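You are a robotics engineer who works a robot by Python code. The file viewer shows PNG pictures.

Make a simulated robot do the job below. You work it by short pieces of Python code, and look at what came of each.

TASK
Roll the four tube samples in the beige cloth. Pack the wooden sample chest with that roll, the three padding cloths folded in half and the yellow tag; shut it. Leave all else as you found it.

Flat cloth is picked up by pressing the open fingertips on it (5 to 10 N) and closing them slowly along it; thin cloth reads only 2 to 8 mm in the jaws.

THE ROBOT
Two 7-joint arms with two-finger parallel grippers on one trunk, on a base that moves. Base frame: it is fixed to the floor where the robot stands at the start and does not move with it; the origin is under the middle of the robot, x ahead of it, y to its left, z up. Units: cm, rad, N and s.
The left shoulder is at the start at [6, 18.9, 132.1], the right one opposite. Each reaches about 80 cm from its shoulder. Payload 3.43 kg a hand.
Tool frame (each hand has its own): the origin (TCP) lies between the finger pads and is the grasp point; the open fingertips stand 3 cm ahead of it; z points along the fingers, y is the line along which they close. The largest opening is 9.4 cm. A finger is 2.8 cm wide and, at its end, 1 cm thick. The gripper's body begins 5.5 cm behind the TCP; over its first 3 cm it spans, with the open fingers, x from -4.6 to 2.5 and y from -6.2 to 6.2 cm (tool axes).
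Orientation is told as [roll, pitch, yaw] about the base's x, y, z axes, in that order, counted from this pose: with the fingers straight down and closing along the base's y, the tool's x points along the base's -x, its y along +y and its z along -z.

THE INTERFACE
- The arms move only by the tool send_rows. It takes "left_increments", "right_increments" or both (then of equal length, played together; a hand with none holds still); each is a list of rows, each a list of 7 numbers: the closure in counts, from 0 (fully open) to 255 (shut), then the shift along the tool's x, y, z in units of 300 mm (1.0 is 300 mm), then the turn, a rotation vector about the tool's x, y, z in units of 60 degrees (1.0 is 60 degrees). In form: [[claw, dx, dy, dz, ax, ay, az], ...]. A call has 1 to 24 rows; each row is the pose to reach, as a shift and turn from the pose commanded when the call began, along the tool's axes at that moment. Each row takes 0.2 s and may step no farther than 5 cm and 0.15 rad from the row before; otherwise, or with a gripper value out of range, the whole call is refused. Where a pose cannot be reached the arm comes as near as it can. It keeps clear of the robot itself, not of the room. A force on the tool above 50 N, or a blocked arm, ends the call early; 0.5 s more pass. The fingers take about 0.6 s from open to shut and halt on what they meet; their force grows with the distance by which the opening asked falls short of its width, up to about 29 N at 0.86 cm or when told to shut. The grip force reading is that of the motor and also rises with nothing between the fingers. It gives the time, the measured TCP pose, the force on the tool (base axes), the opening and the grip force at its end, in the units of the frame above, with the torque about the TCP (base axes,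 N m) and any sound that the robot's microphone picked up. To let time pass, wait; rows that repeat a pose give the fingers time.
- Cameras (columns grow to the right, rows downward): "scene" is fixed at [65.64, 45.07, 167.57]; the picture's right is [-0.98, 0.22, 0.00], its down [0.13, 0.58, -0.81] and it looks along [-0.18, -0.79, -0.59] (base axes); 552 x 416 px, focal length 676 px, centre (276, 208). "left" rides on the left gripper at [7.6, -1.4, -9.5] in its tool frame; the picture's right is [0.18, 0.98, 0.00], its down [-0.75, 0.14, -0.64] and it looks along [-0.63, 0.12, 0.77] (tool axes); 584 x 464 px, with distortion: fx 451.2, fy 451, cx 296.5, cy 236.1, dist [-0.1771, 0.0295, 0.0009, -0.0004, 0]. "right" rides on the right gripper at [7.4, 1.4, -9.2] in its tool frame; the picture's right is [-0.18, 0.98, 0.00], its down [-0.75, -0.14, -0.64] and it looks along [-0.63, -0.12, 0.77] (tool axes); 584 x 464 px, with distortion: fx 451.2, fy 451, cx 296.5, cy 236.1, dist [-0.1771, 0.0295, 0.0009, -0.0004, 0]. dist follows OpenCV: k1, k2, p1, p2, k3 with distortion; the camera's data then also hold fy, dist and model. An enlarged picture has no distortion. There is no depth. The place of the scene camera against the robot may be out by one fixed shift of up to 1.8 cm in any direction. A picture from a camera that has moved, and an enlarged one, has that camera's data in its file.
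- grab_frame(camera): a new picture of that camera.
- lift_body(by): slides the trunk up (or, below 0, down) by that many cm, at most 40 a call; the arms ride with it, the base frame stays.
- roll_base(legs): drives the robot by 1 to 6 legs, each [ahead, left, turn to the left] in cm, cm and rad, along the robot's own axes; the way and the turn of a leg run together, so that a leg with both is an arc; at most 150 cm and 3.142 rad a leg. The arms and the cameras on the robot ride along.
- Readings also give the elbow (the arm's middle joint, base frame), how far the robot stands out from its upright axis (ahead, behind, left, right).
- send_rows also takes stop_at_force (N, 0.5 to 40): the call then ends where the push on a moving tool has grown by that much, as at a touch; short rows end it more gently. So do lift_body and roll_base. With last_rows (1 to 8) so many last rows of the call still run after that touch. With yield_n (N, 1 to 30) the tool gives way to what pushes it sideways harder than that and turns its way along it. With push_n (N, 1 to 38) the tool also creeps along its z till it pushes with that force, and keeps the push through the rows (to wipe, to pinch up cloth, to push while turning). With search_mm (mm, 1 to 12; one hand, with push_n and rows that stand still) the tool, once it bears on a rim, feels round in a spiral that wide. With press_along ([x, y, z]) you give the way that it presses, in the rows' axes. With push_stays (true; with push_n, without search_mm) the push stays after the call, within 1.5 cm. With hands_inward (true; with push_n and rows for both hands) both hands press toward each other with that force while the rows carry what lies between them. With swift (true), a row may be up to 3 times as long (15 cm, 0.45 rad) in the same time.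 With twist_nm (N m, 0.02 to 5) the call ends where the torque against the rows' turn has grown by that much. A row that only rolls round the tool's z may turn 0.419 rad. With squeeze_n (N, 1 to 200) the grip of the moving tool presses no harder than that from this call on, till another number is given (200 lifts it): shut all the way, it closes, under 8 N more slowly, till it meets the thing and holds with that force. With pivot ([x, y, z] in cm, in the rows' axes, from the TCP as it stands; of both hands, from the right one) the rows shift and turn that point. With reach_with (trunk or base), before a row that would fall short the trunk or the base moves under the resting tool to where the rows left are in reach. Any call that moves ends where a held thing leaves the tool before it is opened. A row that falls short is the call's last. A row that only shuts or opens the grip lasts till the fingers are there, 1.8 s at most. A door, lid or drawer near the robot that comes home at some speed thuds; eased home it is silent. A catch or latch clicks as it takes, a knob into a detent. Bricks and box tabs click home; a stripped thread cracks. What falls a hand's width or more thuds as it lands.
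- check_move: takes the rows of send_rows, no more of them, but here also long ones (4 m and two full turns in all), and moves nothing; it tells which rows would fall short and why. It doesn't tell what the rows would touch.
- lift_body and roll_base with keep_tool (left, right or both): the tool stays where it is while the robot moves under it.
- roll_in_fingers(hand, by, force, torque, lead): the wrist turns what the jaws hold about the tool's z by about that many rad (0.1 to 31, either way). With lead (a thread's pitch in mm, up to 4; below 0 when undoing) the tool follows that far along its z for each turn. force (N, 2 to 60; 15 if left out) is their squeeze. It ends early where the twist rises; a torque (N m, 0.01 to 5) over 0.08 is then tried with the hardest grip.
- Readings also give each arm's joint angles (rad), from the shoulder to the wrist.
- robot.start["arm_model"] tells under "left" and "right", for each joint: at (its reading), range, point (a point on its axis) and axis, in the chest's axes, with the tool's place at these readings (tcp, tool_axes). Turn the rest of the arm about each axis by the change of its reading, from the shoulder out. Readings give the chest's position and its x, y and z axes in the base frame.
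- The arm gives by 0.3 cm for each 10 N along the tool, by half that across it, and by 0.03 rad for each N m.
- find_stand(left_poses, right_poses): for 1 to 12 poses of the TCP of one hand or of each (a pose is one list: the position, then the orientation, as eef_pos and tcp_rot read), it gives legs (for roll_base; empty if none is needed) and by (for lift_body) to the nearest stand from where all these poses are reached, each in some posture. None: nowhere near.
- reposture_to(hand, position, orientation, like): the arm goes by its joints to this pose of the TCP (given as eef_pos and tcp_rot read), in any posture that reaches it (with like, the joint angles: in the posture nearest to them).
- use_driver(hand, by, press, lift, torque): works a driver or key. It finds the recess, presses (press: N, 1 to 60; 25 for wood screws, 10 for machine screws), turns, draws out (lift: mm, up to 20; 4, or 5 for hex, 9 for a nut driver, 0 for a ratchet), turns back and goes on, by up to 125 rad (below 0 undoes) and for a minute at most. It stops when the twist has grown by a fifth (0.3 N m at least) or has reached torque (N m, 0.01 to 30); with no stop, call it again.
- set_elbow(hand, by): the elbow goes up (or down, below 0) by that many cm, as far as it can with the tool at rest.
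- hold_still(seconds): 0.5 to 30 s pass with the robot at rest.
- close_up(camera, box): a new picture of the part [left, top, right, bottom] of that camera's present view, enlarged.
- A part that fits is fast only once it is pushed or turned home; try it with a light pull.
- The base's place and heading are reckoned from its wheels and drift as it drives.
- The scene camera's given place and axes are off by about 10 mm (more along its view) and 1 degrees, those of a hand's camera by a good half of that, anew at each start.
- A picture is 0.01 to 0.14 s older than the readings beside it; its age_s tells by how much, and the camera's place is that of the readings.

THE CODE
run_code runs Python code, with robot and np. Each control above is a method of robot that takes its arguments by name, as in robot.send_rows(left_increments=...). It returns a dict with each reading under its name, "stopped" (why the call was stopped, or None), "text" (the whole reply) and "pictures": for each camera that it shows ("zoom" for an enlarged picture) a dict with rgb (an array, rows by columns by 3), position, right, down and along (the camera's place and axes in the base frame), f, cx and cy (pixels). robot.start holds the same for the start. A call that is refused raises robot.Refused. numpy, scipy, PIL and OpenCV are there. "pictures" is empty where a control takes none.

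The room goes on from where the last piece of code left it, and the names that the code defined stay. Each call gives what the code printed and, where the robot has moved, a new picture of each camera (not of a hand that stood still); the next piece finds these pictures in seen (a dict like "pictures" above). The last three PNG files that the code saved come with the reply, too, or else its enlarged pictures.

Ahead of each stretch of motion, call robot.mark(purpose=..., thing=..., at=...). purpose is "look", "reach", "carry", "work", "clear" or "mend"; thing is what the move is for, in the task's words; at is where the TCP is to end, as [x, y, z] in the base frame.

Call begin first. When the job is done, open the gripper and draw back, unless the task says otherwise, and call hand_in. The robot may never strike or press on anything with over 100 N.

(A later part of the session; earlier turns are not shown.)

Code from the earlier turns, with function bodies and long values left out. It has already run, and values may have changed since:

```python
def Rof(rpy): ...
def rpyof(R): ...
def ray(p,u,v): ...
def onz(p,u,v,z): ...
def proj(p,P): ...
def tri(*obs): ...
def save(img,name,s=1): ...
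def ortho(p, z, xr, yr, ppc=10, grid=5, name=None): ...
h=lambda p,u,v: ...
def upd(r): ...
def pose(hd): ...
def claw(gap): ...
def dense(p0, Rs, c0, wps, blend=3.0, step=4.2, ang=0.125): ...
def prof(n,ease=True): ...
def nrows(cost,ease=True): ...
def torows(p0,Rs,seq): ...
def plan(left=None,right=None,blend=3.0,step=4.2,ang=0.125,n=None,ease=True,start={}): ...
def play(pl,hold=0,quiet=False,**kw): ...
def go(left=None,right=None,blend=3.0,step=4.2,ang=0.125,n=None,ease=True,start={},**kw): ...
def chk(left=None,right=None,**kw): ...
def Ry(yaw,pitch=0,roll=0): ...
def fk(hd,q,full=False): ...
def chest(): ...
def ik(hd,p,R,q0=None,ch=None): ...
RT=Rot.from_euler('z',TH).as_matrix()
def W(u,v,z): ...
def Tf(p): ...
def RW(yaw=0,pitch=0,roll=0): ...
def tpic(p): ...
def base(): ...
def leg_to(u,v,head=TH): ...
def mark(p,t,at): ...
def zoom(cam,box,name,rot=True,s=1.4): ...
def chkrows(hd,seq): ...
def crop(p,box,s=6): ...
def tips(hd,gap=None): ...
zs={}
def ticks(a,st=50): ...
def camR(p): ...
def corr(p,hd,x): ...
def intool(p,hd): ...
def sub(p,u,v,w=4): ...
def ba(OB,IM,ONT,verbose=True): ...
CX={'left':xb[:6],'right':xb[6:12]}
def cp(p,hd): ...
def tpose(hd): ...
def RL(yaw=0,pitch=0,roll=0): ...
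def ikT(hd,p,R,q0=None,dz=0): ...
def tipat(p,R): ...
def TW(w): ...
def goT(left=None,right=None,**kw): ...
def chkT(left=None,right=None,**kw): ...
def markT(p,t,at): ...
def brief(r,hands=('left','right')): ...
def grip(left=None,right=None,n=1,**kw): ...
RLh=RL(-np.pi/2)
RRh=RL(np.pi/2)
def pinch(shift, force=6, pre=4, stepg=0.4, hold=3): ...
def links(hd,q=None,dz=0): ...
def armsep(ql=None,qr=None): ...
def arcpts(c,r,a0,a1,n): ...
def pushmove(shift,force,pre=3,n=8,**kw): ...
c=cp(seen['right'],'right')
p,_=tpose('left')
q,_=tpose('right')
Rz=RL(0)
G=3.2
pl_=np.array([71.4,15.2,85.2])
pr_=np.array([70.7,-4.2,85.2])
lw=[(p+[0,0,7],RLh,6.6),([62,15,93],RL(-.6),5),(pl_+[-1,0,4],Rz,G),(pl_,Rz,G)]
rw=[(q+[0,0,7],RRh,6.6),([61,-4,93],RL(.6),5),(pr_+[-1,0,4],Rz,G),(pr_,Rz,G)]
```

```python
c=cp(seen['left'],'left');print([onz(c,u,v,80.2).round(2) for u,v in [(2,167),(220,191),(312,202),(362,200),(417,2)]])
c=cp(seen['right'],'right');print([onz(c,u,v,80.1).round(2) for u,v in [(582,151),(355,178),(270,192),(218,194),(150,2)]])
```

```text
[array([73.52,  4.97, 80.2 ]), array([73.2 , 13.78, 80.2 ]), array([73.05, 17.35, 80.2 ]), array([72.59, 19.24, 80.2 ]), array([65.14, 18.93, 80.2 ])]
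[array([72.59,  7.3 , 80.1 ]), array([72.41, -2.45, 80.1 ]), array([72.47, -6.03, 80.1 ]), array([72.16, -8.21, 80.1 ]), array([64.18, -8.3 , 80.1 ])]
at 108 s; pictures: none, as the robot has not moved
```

```python
markT('work','beige cloth',[72.1,14.4,83.2])
r=goT([([72.1,15.9,83.7],Rz,G)],[([71.4,-4.9,83.6],Rz,G)],n=2,squeeze_n=200)
r=pinch({'left':[0,-1.4,0],'right':[0,1.4,0]})
```

```text
t 108.6 stopped: None
  left T [72.14 15.85 83.63] [-0.002 -0.003  0.002] F [-0.3 -0.1  0.2] gap 3.2 g 0.0 q [-0.21  1.4   0.06  1.08  0.    0.61  0.21]
  right T [71.44 -4.89 83.66] [-0.003  0.    -0.001] F [-0.2 -0.   0.3] gap 3.16 g 0.1 q [-0.14  1.34  0.11  1.13 -0.01  0.56  0.15]
t 111.8 stopped: None
  left T [72.19 14.51 83.38] [ 0.    -0.007  0.004] F [0.5 1.2 5.2] gap 0.24 g 9.9 q [-0.23  1.42  0.05  1.04 -0.    0.62  0.24]
  right T [71.46 -3.52 82.87] [-0.005  0.001 -0.003] F [-1.  -1.5  8.6] gap 0.24 g 4.7 q [-0.16  1.38  0.1   1.09 -0.01  0.58  0.18]
at 112 s; pictures: scene, right, left
```

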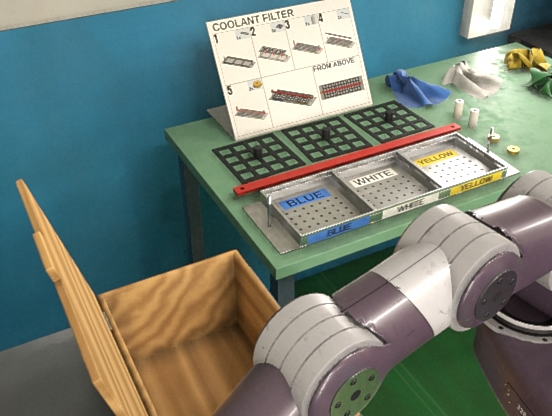

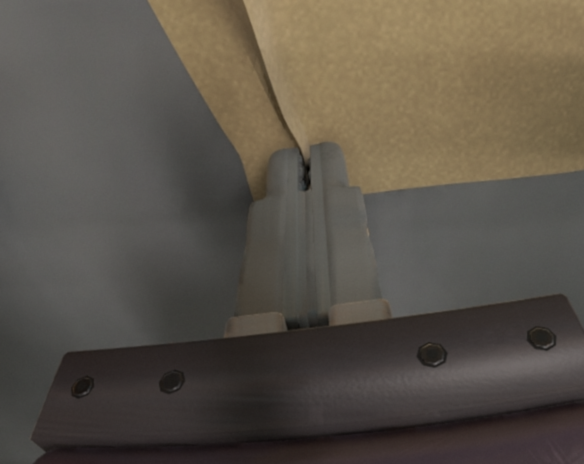

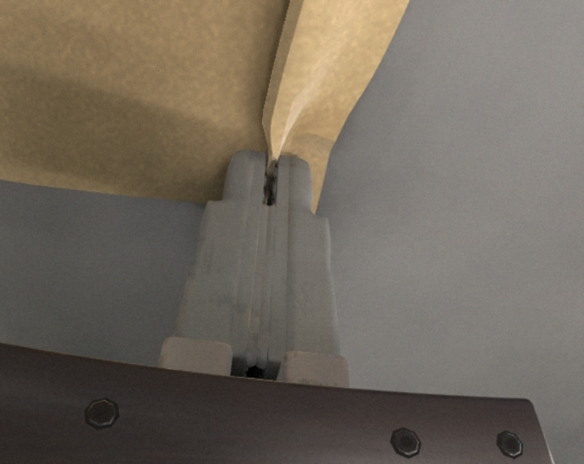

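```python
def anch(u,v,z,pit,yaw=0):
    R=RL(yaw,pit);return (np.array([u,v,z])-R@np.array([1.4,0,3]),R,0)
def both(u,z,pit): return anch(u,14.5,z,pit),anch(u-.7,-3.5,z-.3,pit)
P1=[both(52.9+17.2*np.cos(a),80.3+17.2*np.sin(a),p) for a,p in zip(np.radians([12,28,44,60]),[-.05,-.18,-.32,-.45])]
print([x[0][0].round(1) for x in P1])
lw=[x[0] for x in P1];rw=[x[1] for x in P1];chkT(lw,rw)
c,A=chest()
for back in (12,16,20):
  for dz in (0,5):
    ch=(c+RT@np.array([-back,0,dz]),A);a,b_=both(40.4,87.5,-.8)
    ql,el=ik('left',RT@a[0],RT@a[1],ch=ch,q0=[-.5,.5,.6,1.9,0,.5,.3]);qr,er=ik('right',RT@b_[0],RT@b_[1],ch=ch,q0=[-.5,.5,.6,1.9,0,.5,.3]);print(back,dz,ql.round(2),round(el,2),qr.round(2),round(er,2),armsep(ql,qr)[0])
```

```text
[array([71. , 14.5, 86.9]), array([68.9, 14.5, 91.6]), array([65.7, 14.5, 95.5]), array([61.5, 14.5, 98.5])]
6 every row is in reach
12 0 [-0.71  0.58  1.09  1.82  0.55 -1.09  0.25] 0.0 [-0.55  0.53  1.22  1.8   0.42 -1.17  0.23] 0.0 10.1
12 5 [-0.71  0.8   1.09  1.65  0.54 -1.12  0.28] 0.0 [-0.55  0.76  1.21  1.63  0.41 -1.21  0.25] 0.0 8.8
16 0 [-0.58  0.61  1.02  1.77  0.48 -1.02  0.16] 0.0 [-0.44  0.56  1.13  1.76  0.35 -1.09  0.15] 0.0 13.1
16 5 [-0.58  0.82  1.02  1.61  0.47 -1.06  0.19] 0.0 [-0.44  0.78  1.12  1.6   0.34 -1.13  0.17] 0.0 12.3
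20 0 [-0.5   0.66  0.93  1.71  0.44 -0.94  0.09] 0.0 [-0.36  0.61  1.02  1.71  0.31 -1.    0.09] 0.0 15.3
20 5 [-0.5   0.85  0.93  1.56  0.42 -0.98  0.11] 0.0 [-0.36  0.82  1.02  1.56  0.3  -1.04  0.1 ] 0.0 14.6
at 112 s; pictures: scene
```

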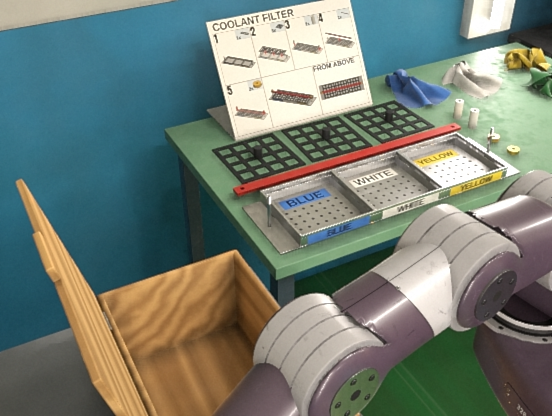

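```python
P1=P1[:3]+[both(62.3,94.2,-.5)]
lw=[x[0] for x in P1];rw=[x[1] for x in P1]
markT('work','beige cloth',both(40.4,87.5,-.8)[0][0])
r=goT(lw,rw,step=2.0,blend=1)
```

```text
t 115.0 stopped: None
  left T [62.09 14.52 97.32] [-0.    -0.494 -0.003] F [0.1 0.2 0.1] gap 0.24 g 9.4 q [-0.38 -0.04  1.48  1.19 -1.35  0.18  1.68]
  right T [61.35 -3.53 96.91] [ 0.002 -0.494  0.002] F [-0.2  0.3  0.7] gap 0.24 g 4.7 q [-0.27 -0.17  1.64  1.15 -1.25  0.13  1.48]
at 115 s; pictures: scene, right, left
```

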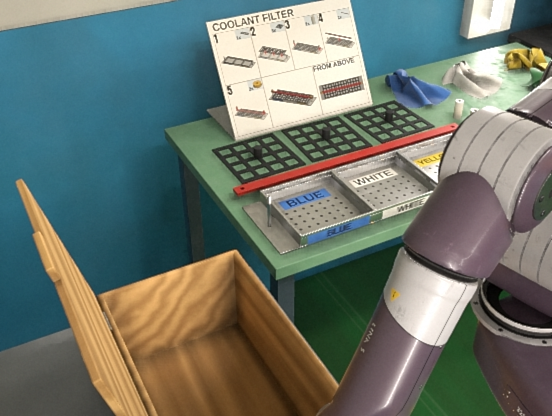

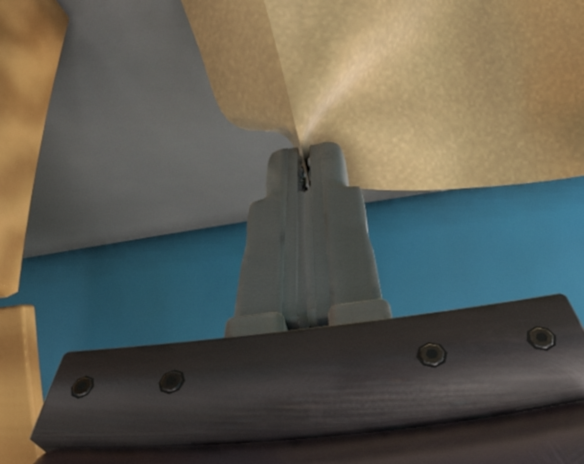

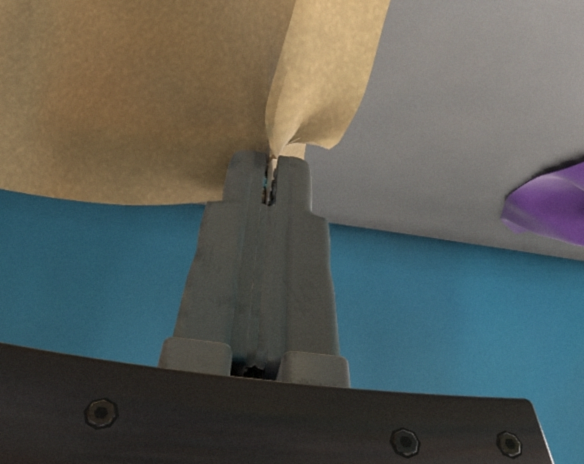

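```python
r=upd(robot.roll_base(legs=[[-17.5,0,0]]));brief(r);print(Tf([*base()[:2],0]),base()[2])
```

```text
t 117.1 stopped: None
  left T [44.68 14.51 97.3 ] [-0.    -0.494  0.002] F [ 0.   0.  -0.2] gap 0.24 g 9.3 q [-0.38 -0.04  1.48  1.19 -1.35  0.18  1.68]
  right T [44.06 -3.54 96.88] [ 0.007 -0.501  0.004] F [0.3 0.2 0.7] gap 0.24 g 4.4 q [-0.27 -0.19  1.67  1.14 -1.26  0.13  1.49]
[-0.657  7.406  0.   ] 0.266
at 117 s; pictures: scene, right, left
```

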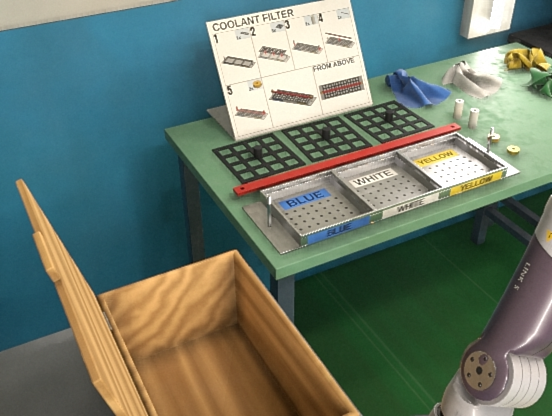

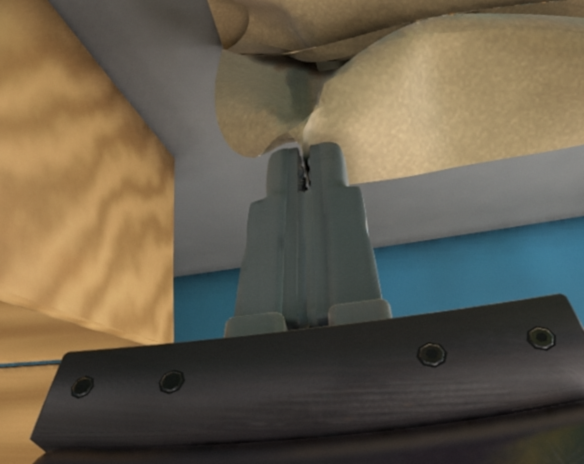

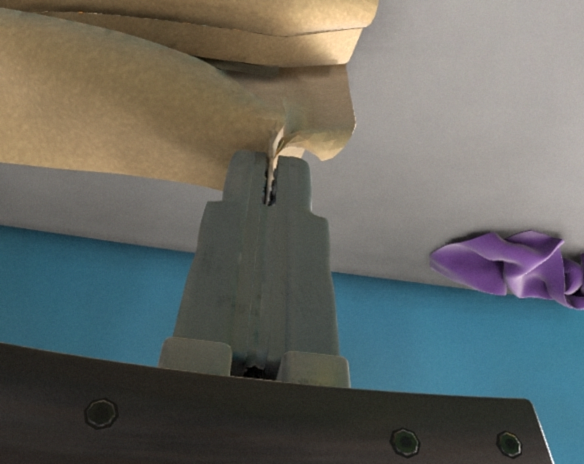

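```python
zoom('right',[190,0,450,200],'a.png',rot=True,s=1.4);zoom('left',[140,0,400,200],'b.png',rot=True,s=1.4);
c=cp(seen['left'],'left');print([onz(c,u,v,84.4).round(1) for u,v in [(200,58),(340,66),(362,30)]])
P2=[both(52.9+13.0*np.cos(a),84.5+13.0*np.sin(a),p) for a,p in zip(np.radians([143,155,167]),[-.6,-.7,-.8])]
chkT([x[0] for x in P2],[x[1] for x in P2],step=2)
```

```text
[array([51.7, 10.5, 84.4]), array([50.5, 17.8, 84.4]), array([47.9, 18.2, 84.4])]
6 left hand would fall short: row 5, 6 (row 5: joint 3, 7 at its end (1 is at the shoulder); short by 0.6 cm and 0.017 rad; another posture of the arm reaches the last pose; with reach_with the robot looks for a place from which the rows are in reach)
right hand would fall short: row 5, 6 (row 5: joint 3, 7 at its end (1 is at the shoulder); short by 2.0 cm and 0.07 rad; another posture of the arm reaches the last pose; with reach_with the robot looks for a place from which the rows are in reach)
at 118 s; pictures: scene, a.png, b.png
```

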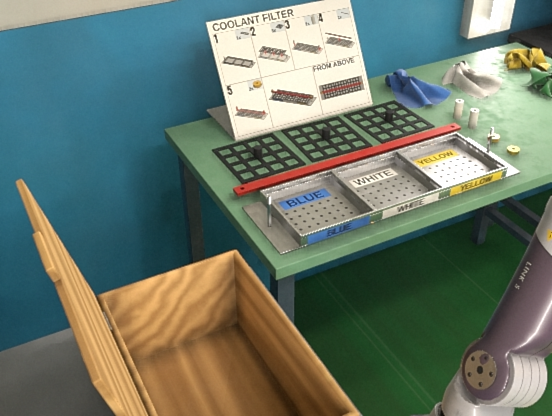

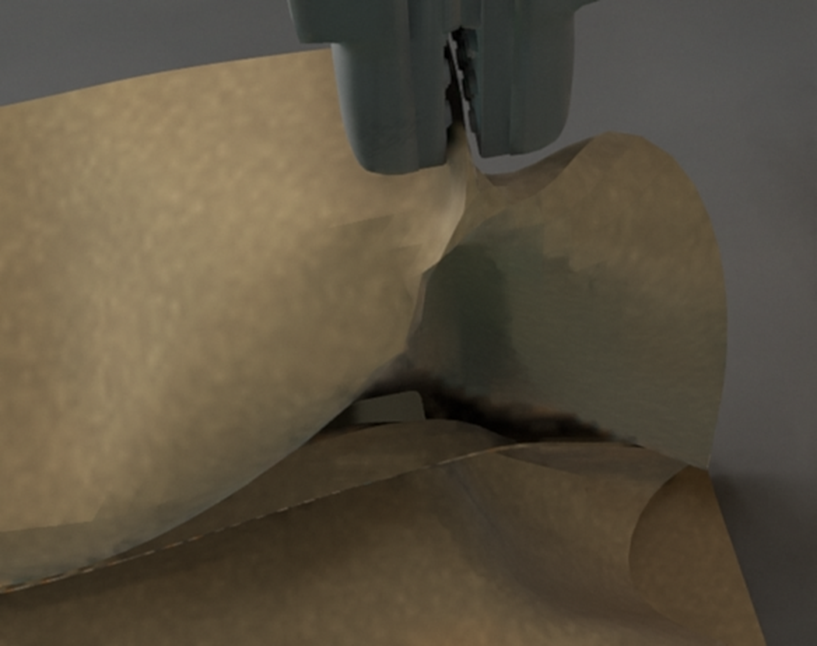

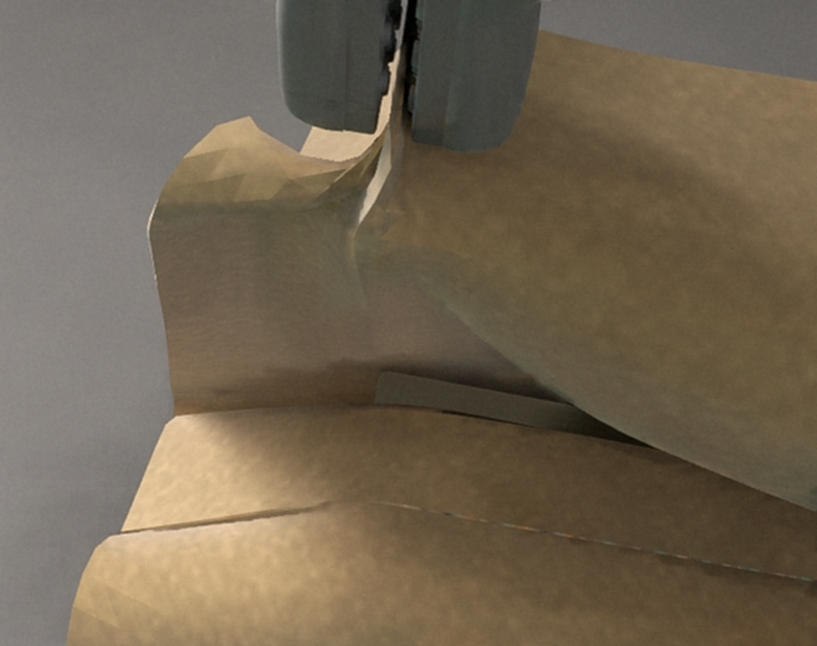

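```python
for pf in (-.55,-.65,-.72):
    P2=[both(52.9+13.0*np.cos(a),84.5+13.0*np.sin(a),p) for a,p in zip(np.radians([143,156,170]),np.linspace(-.5,pf,4)[1:])]
    print(pf,end=' ');chkT([x[0] for x in P2],[x[1] for x in P2],step=2)
```

```text
-0.55 6 every row is in reach
-0.65 6 right hand would fall short: row 6 (row 6: joint 3, 7 at its end (1 is at the shoulder); short by 0.9 cm and 0.017 rad; another posture of the arm reaches the last pose; with reach_with the robot looks for a place from which the rows are in reach)
-0.72 6 right hand would fall short: row 5, 6 (row 5: joint 3, 7 at its end (1 is at the shoulder); short by 1.7 cm and 0.035 rad; another posture of the arm reaches the last pose; with reach_with the robot looks for a place from which the rows are in reach)
at 118 s; pictures: scene
```

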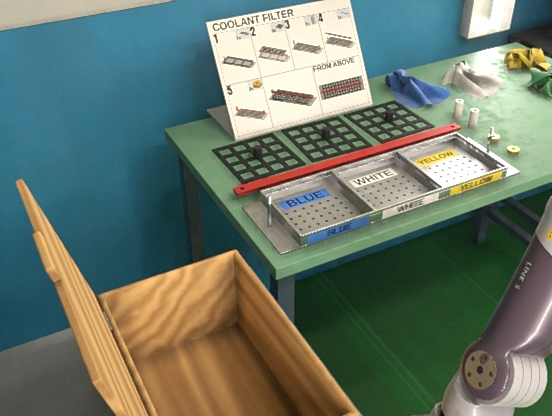

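```python
P2=[both(52.9+13.1*np.cos(a),84.5+13.1*np.sin(a),p) for a,p in zip(np.radians([143,156,168]),[-.55,-.6,-.6])]
r=goT([x[0] for x in P2],[x[1] for x in P2],step=1.6,blend=1);print(armsep())
zoom('right',[190,0,450,200],'a.png',rot=True,s=1.4);zoom('left',[140,0,400,200],'b.png',rot=True,s=1.4);
```

```text
t 119.7 stopped: None
  left T [39.55 14.51 90.41] [-0.003 -0.602  0.004] F [-0.2  0.1  0.3] gap 0.24 g 9.9 q [-0.48  0.05  1.66  1.22 -2.45  0.42  2.9 ]
  right T [38.92 -3.48 90.22] [ 0.002 -0.597  0.   ] F [0.3 0.4 1. ] gap 0.24 g 4.1 q [-0.35  0.01  1.67  1.3  -2.67  0.45  3.02]
(np.float64(18.1), array([39., 15., 90.]), array([39., -3., 90.]))
at 120 s; pictures: scene, right, left, a.png, b.png
```

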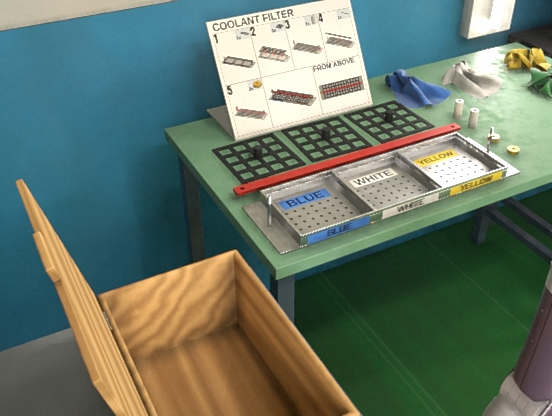

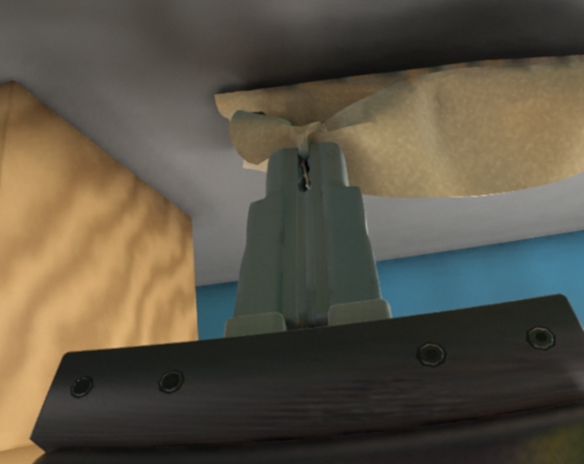

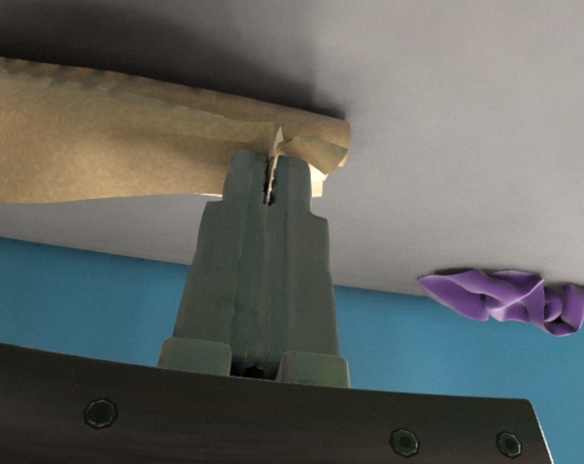

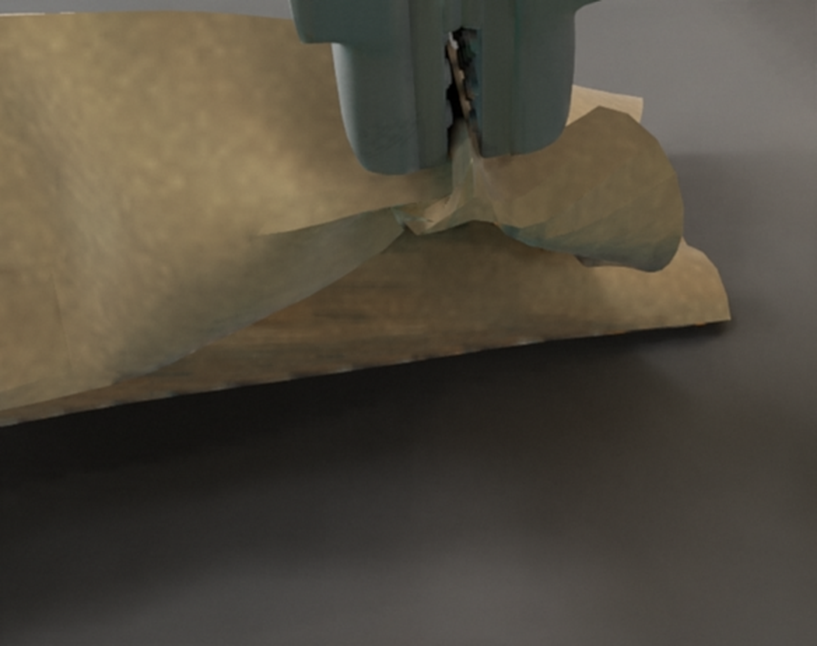

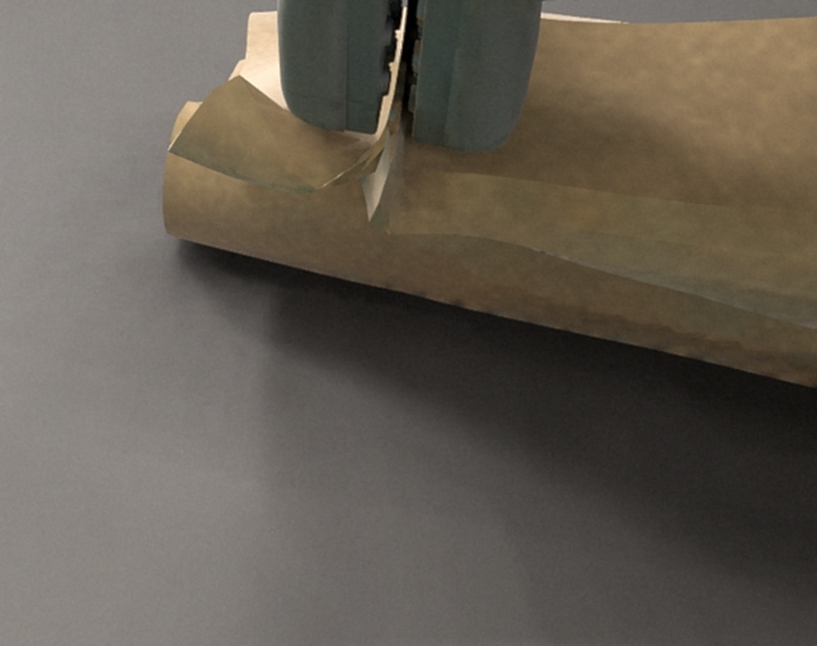

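```python
markT('clear','beige cloth',[39.5,14.5,90.4])
r=grip(4,4)
```

```text
t 120.8 stopped: None
  left T [39.48 14.51 90.49] [-0.004 -0.6    0.004] F [-0.4  0.4  0. ] gap 4.05 g 0.0 q [-0.48  0.04  1.66  1.22 -2.45  0.42  2.9 ]
  right T [38.9  -3.45 90.23] [-0.004 -0.604  0.002] F [-0.   0.3  1. ] gap 4.05 g 0.1 q [-0.36  0.01  1.67  1.3  -2.66  0.46  3.01]
at 121 s; pictures: scene, right, left
```

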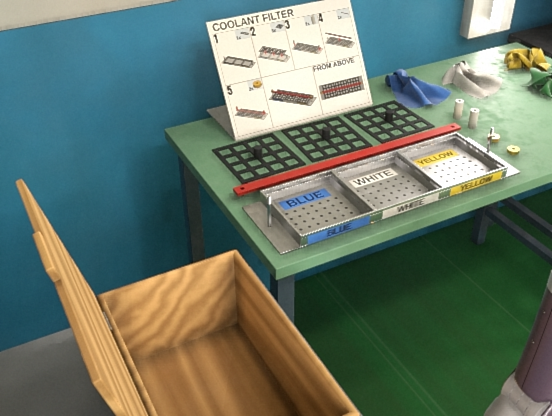

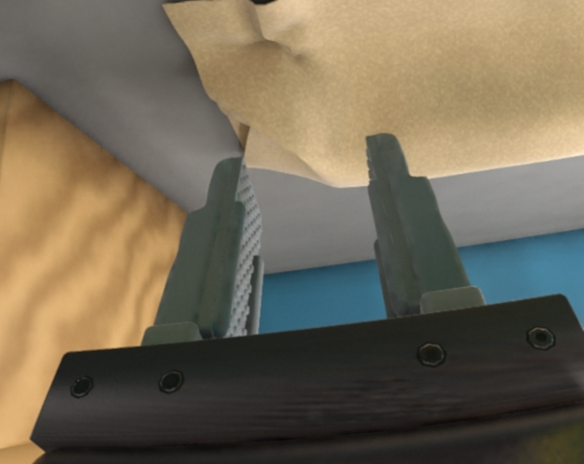

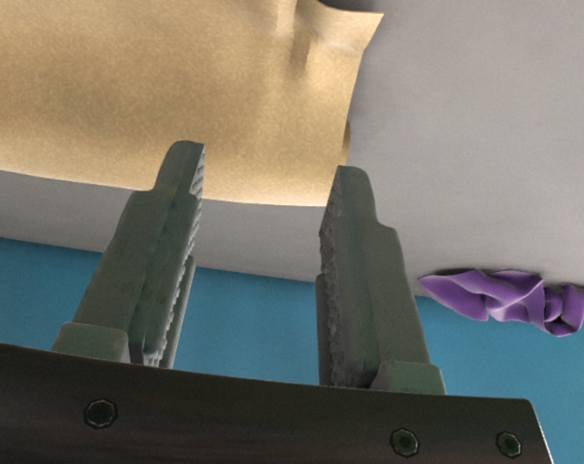

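```python
p,Rl=tpose('left');q,Rq_=tpose('right')
lw=[(p+[1,1,5],RL(0,-.35),5),([45,26,98],RL(-.2,0),6),([47,38,90],RL(-np.pi/2,-.45),9.4)]
rw=[(q+[1,0,5],RL(0,-.35),5),([46,0,98],RL(.2,0),8),([50.2,3,96],RRh,9.4)]
chkT(lw,rw,ang=.13)
```

```text
18 every row is in reach
at 121 s; pictures: scene
```

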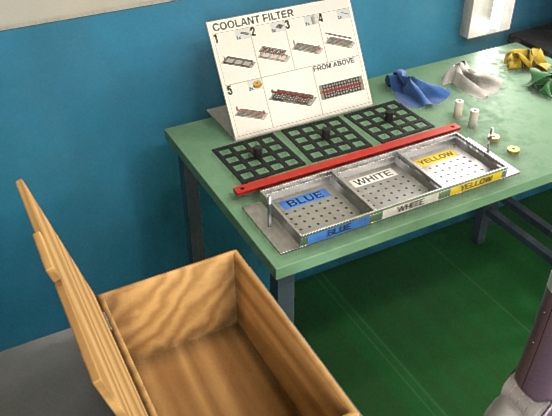

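```python
markT('reach','roll',[50.2,3,96])
r=goT(lw,rw,ang=.13);print(armsep())
```

```text
t 128.8 stopped: None
  left T [47.22 37.99 90.04] [ 0.004 -0.449 -1.577] F [-0.1  0.  -0.3] gap 9.38 g 0.0 q [ 0.46  1.01  0.43  1.16  0.56  0.83 -2.48]
  right T [50.22  2.99 95.96] [ 0.003 -0.003  1.569] F [-0.1  0.   0.2] gap 9.38 g 0.1 q [-0.31  0.7   0.69  1.04  0.01  0.72 -1.26]
(np.float64(35.6), array([47., 38., 90.]), array([50.,  3., 96.]))
at 129 s; pictures: scene, right, left
```

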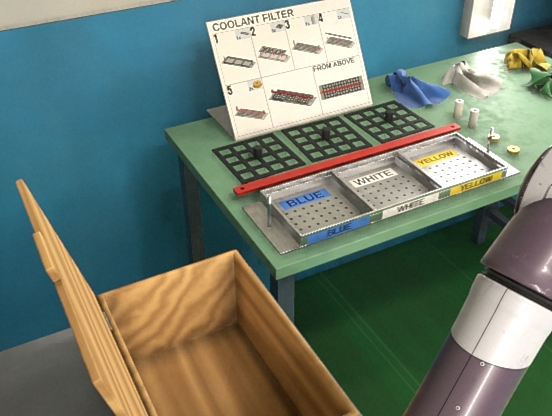

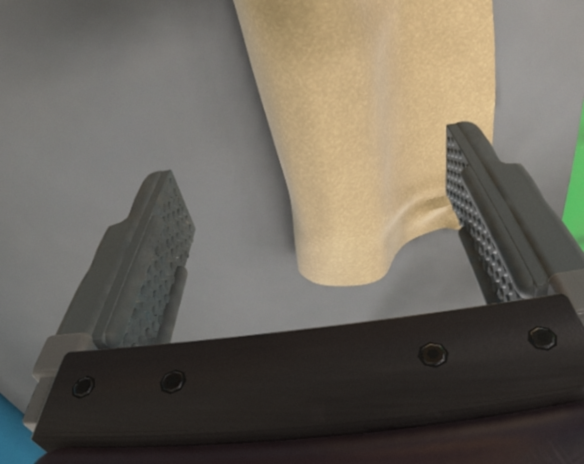

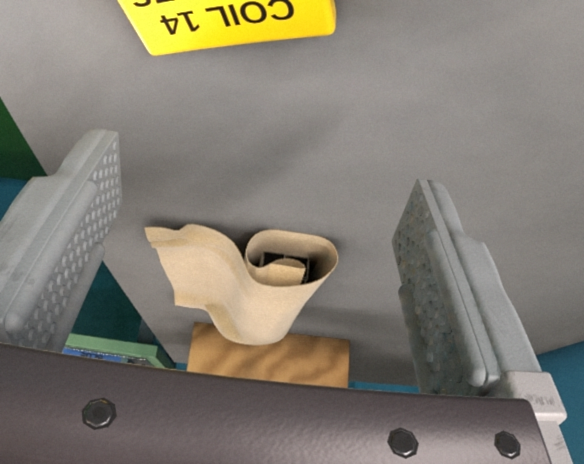

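```python
L13=seen['left'];R13=seen['right']
zoom('left',[130,205,360,365],'a.png',rot=True,s=1.7)
def onv(p,u,v,vv):
    o,d=ray(p,u,v);return o+d*(vv-o[1])/d[1]
c=cp(L13,'left');print([onv(c,u,v,19.2).round(1) for u,v in [(145,228),(245,255),(338,255),(290,286),(290,231)]])
c=cp(R13,'right');print([onz(c,u,v,z).round(1) for u,v,z in [(235,2,83),(297,260,83),(372,50,84),(494,50,80.2)]])
ortho(cp(R13,'right'),83,(35,62),(-5,25),20,2.5,'b.png');
```

```text
[array([39.7, 19.2, 81.7]), array([47.2, 19.2, 82.7]), array([54. , 19.2, 81.7]), array([50.6, 19.2, 84.6]), array([50.3, 19.2, 80.3])]
[array([52.8, -1.3, 83. ]), array([53. , 16.2, 83. ]), array([46.5,  2. , 84. ]), array([38.8,  4.3, 80.2])]
at 129 s; pictures: a.png, b.png
```

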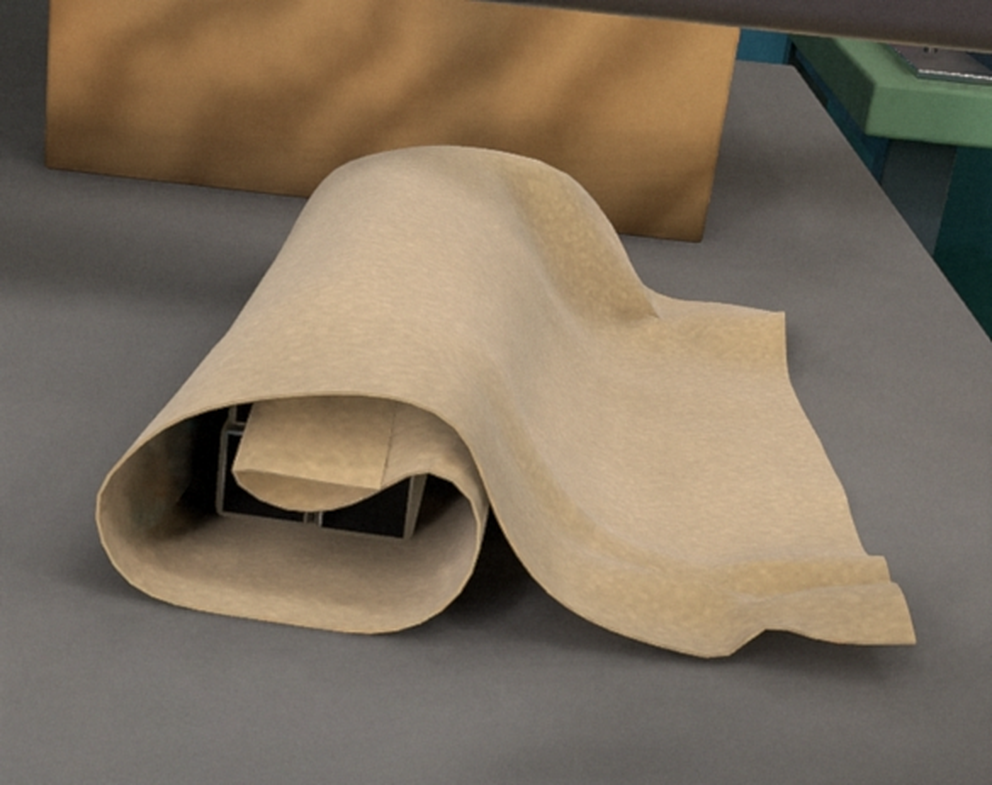

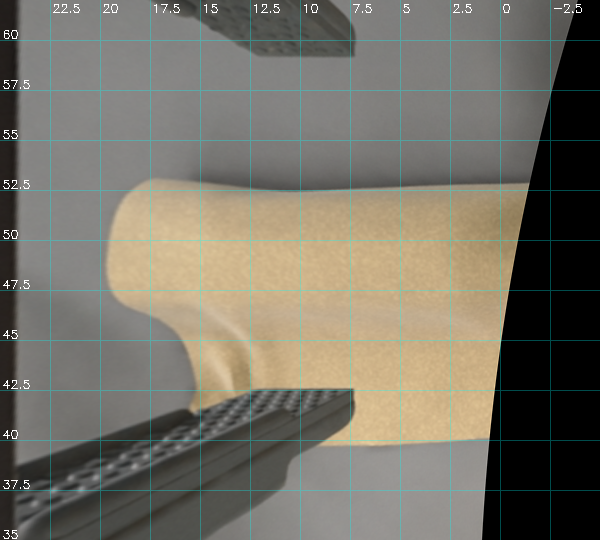

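```python
gR=np.array([49.8,5.9,83.6])
markT('reach','roll',gR)
r=goT(None,[(gR+[0,0,6],RRh,8.2),(gR,RRh,7.6)],step=2.5,blend=1.5)
r=goT(None,[(gR,RRh,0)],n=6,ease=False,hold=1)
zoom('left',[130,205,360,365],'a.png',rot=True,s=1.2);
```

```text
t 130.8 stopped: None
  right T [49.85  5.9  83.6 ] [0.    0.005 1.572] F [-0.1 -0.2  0.4] gap 7.55 g 0.0 q [-0.37  1.08  0.64  0.82 -0.01  0.6  -1.18]
t 138.0 stopped: None
  right T [49.8   5.94 83.82] [ 0.003 -0.003  1.571] F [11.6 -0.1  9.2] gap 4.59 g 28.0 q [-0.37  1.08  0.64  0.82  0.01  0.61 -1.2 ]
at 138 s; pictures: scene, right, a.png
```

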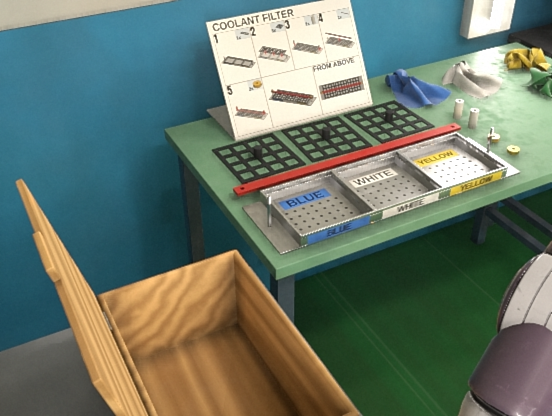

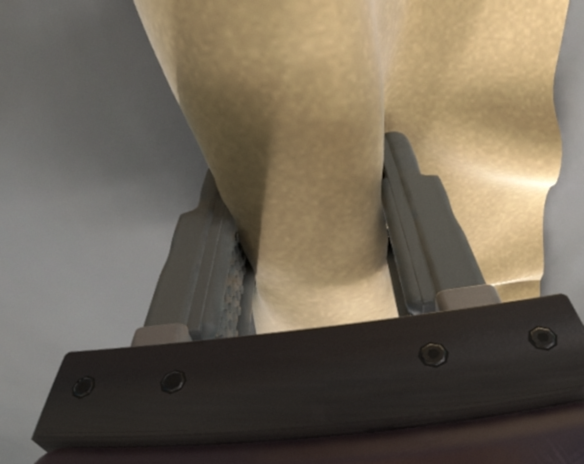

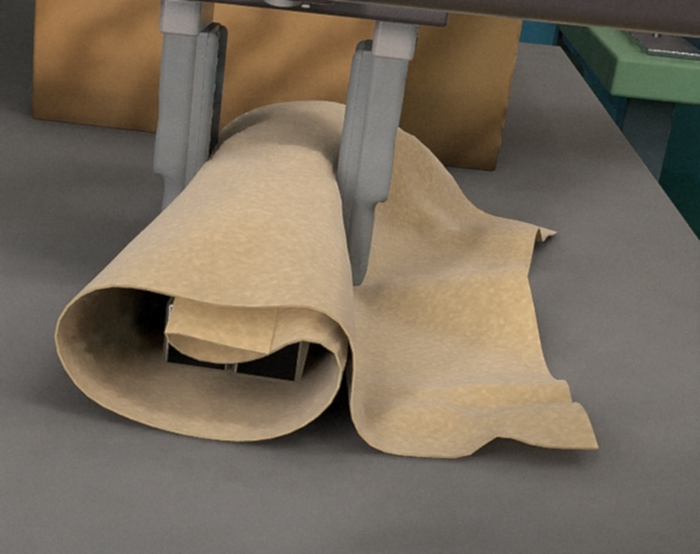

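```python
markT('work','roll',[53.5,5.9,93])
r=goT(None,[([50.2,5.9,86],RRh,0),([53.5,5.9,93],RRh,0)],step=2,blend=1.5)
zoom('left',[130,205,430,420],'a.png',rot=True,s=1.5);
```

```text
t 140.0 stopped: stopped in row 7 (right hand): the held thing left the tool; the commanded pose is now the measured one
  right T [53.22  5.8  92.26] [-0.004 -0.003  1.571] F [-0.5  0.1 -0.2] gap 0.0 g 22.7 q [-0.34  0.95  0.56  0.85  0.    0.77 -1.22]
   ['stopped in row 7 (right hand): the held thing left the tool; the commanded pose is now the measured one']
at 140 s; pictures: scene, right, a.png
```

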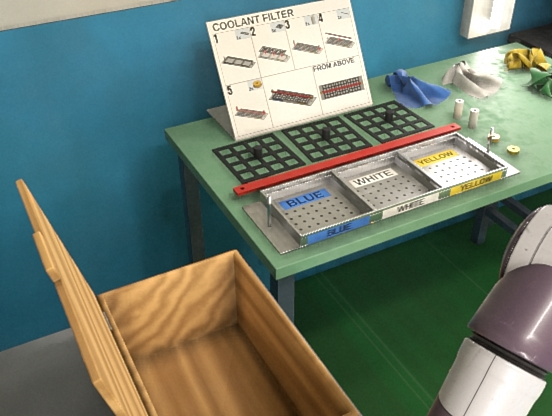

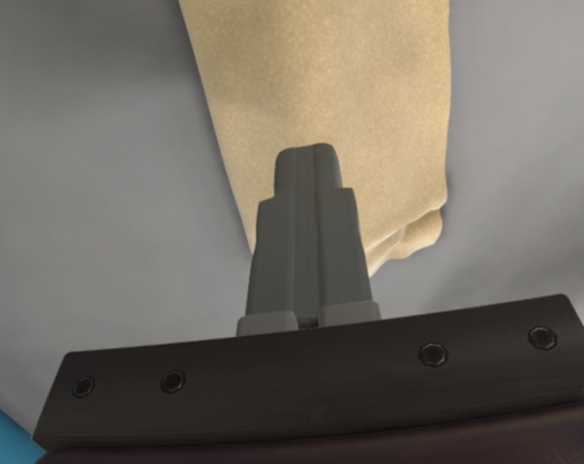

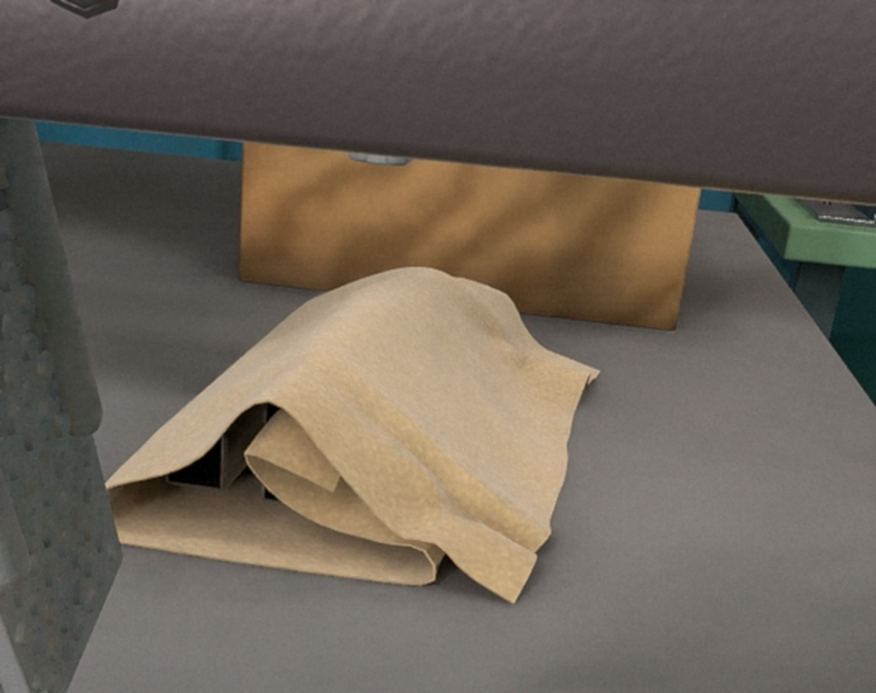

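```python
R14=seen['right'];L14=robot.grab_frame(camera='left')['pictures']['left']
zoom('left',[215,225,405,335],'a.png',rot=True,s=2);
ortho(cp(R14,'right'),82,(35,62),(-5,25),20,2.5,'b.png');
save(L14['rgb'],'c.png',2)
print(r['text'])
```

```text
clock: 140.0
left_eef_pos: [35.74, 48.97, 90.02]
left_tcp_rot: [0.003, -0.45, -1.314]
left_contact_force: [-0.2, -0.3, 0.1]
left_wrist_torque: [0.04, -0.03, -0.02]
left_finger_gap: 9.38
left_finger_force: 0.1
left_joint angles: [0.456, 1.005, 0.433, 1.162, 0.557, 0.829, -2.478]
left_elbow: [20.49, 46.18, 130.09]
right_eef_pos: [49.88, 19.44, 92.26]
right_tcp_rot: [-0.004, -0.003, 1.834]
right_contact_force: [-0.5, 0.0, -0.2]
right_wrist_torque: [-0.02, -0.06, 0.0]
right_finger_gap: 0.0
right_finger_force: 22.7
right_joint angles: [-0.344, 0.946, 0.565, 0.853, 0.003, 0.771, -1.223]
right_elbow: [32.0, 6.81, 129.71]
right joints allow a turn about the tool's z of: [4.189, -1.745]
trunk travel left (down, up): [-80.1, 18.9]
robot x, y, heading: [-2.56, 6.98, 0.266]
stands out: [59.0, 26.0, 45.0, 27.0]
chest position: [-2.17, 6.96, 122.92]
chest axes: [[0.964, 0.2658, -0.0026], [-0.2658, 0.964, -0.0011], [0.0022, 0.0017, 1.0]]
stopped in row 7 (right hand): the held thing left the tool; the commanded pose is now the measured one
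at 140 s; pictures: a.png, b.png, c.png
```

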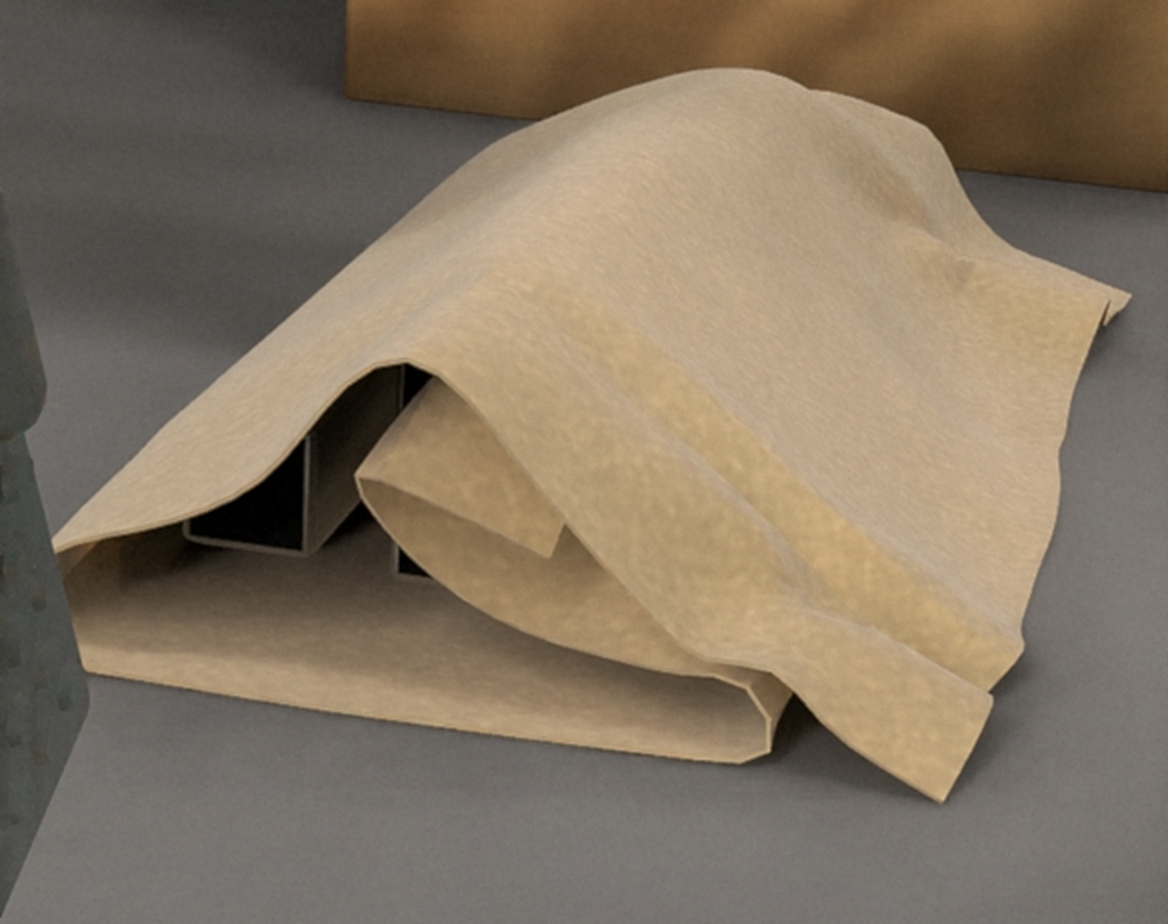

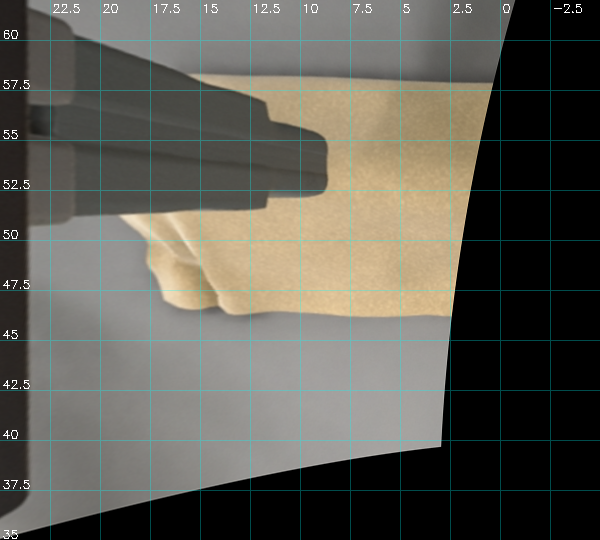

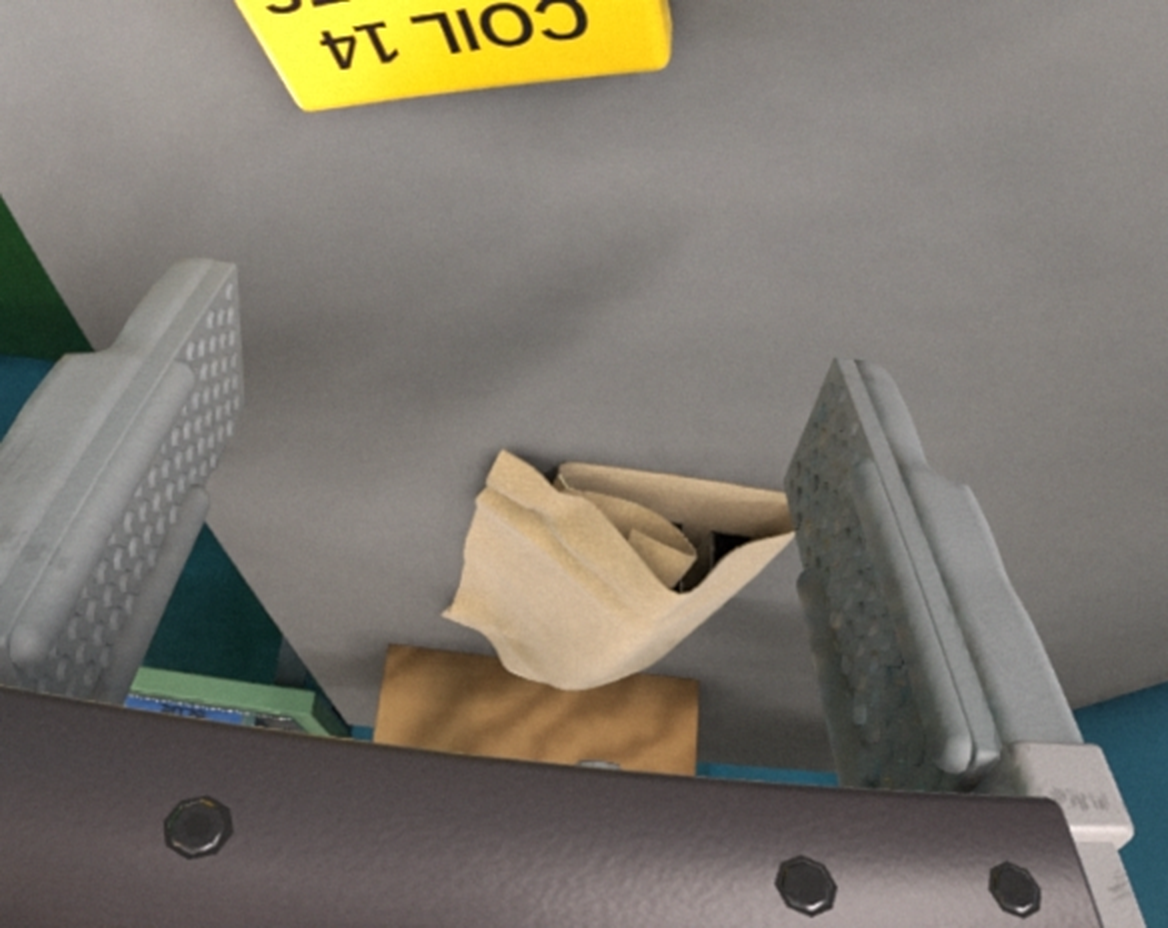

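```python
def tc(p,hd): return corr(intool(p,hd),hd,CX[hd])
def sym(p1,uv1,p2,uv2):
    o1,d1=ray(p1,*uv1);o2,d2=ray(p2,*uv2);M=np.array([1,-1,1.]);o2=o2*M;d2=d2*M
    A=np.zeros((3,3));b=np.zeros(3)
    for o,d in((o1,d1),(o2,d2)): Q=np.eye(3)-np.outer(d,d);A+=Q;b+=Q@o
    X=np.linalg.solve(A,b);return X,np.linalg.norm(np.cross(X-o1,d1))
a,b=tc(zs['r1'],'right'),tc(zs['r2'],'right')
print('tip corner',sym(a,(301,81),b,(210,90)));print('rail root',sym(a,(238,250),b,(296,245)));print('rail crest',sym(a,(272,268),b,(262,265)))
a,b=tc(zs['l1'],'left'),tc(zs['l2'],'left')
print('tip corner',sym(a,(317,82),b,(276,80)));print('rail root',sym(a,(240,268),b,(316,275)));print('rail crest',sym(a,(276,295),b,(272,292)))
zoom('left',[30,110,200,340],'a.png',rot=True,s=1.6);zoom('left',[370,170,540,400],'b.png',rot=True,s=1.6);zoom('right',[230,130,390,340],'c.png',rot=True,s=1.6);
```

```text
tip corner (array([ 1.362, -4.752,  3.019]), np.float64(0.010475780396567868))
rail root (array([ 1.231, -4.795,  0.597]), np.float64(0.0015084006474358758))
rail crest (array([ 1.159, -4.498,  0.436]), np.float64(0.035223109536977965))
tip corner (array([ 1.378, -3.   ,  2.96 ]), np.float64(0.00910936918608488))
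rail root (array([ 1.252, -3.019,  0.484]), np.float64(0.0017680373710773417))
rail crest (array([ 0.883, -2.827,  0.711]), np.float64(0.007639590796538108))
at 140 s; pictures: a.png, b.png, c.png
```

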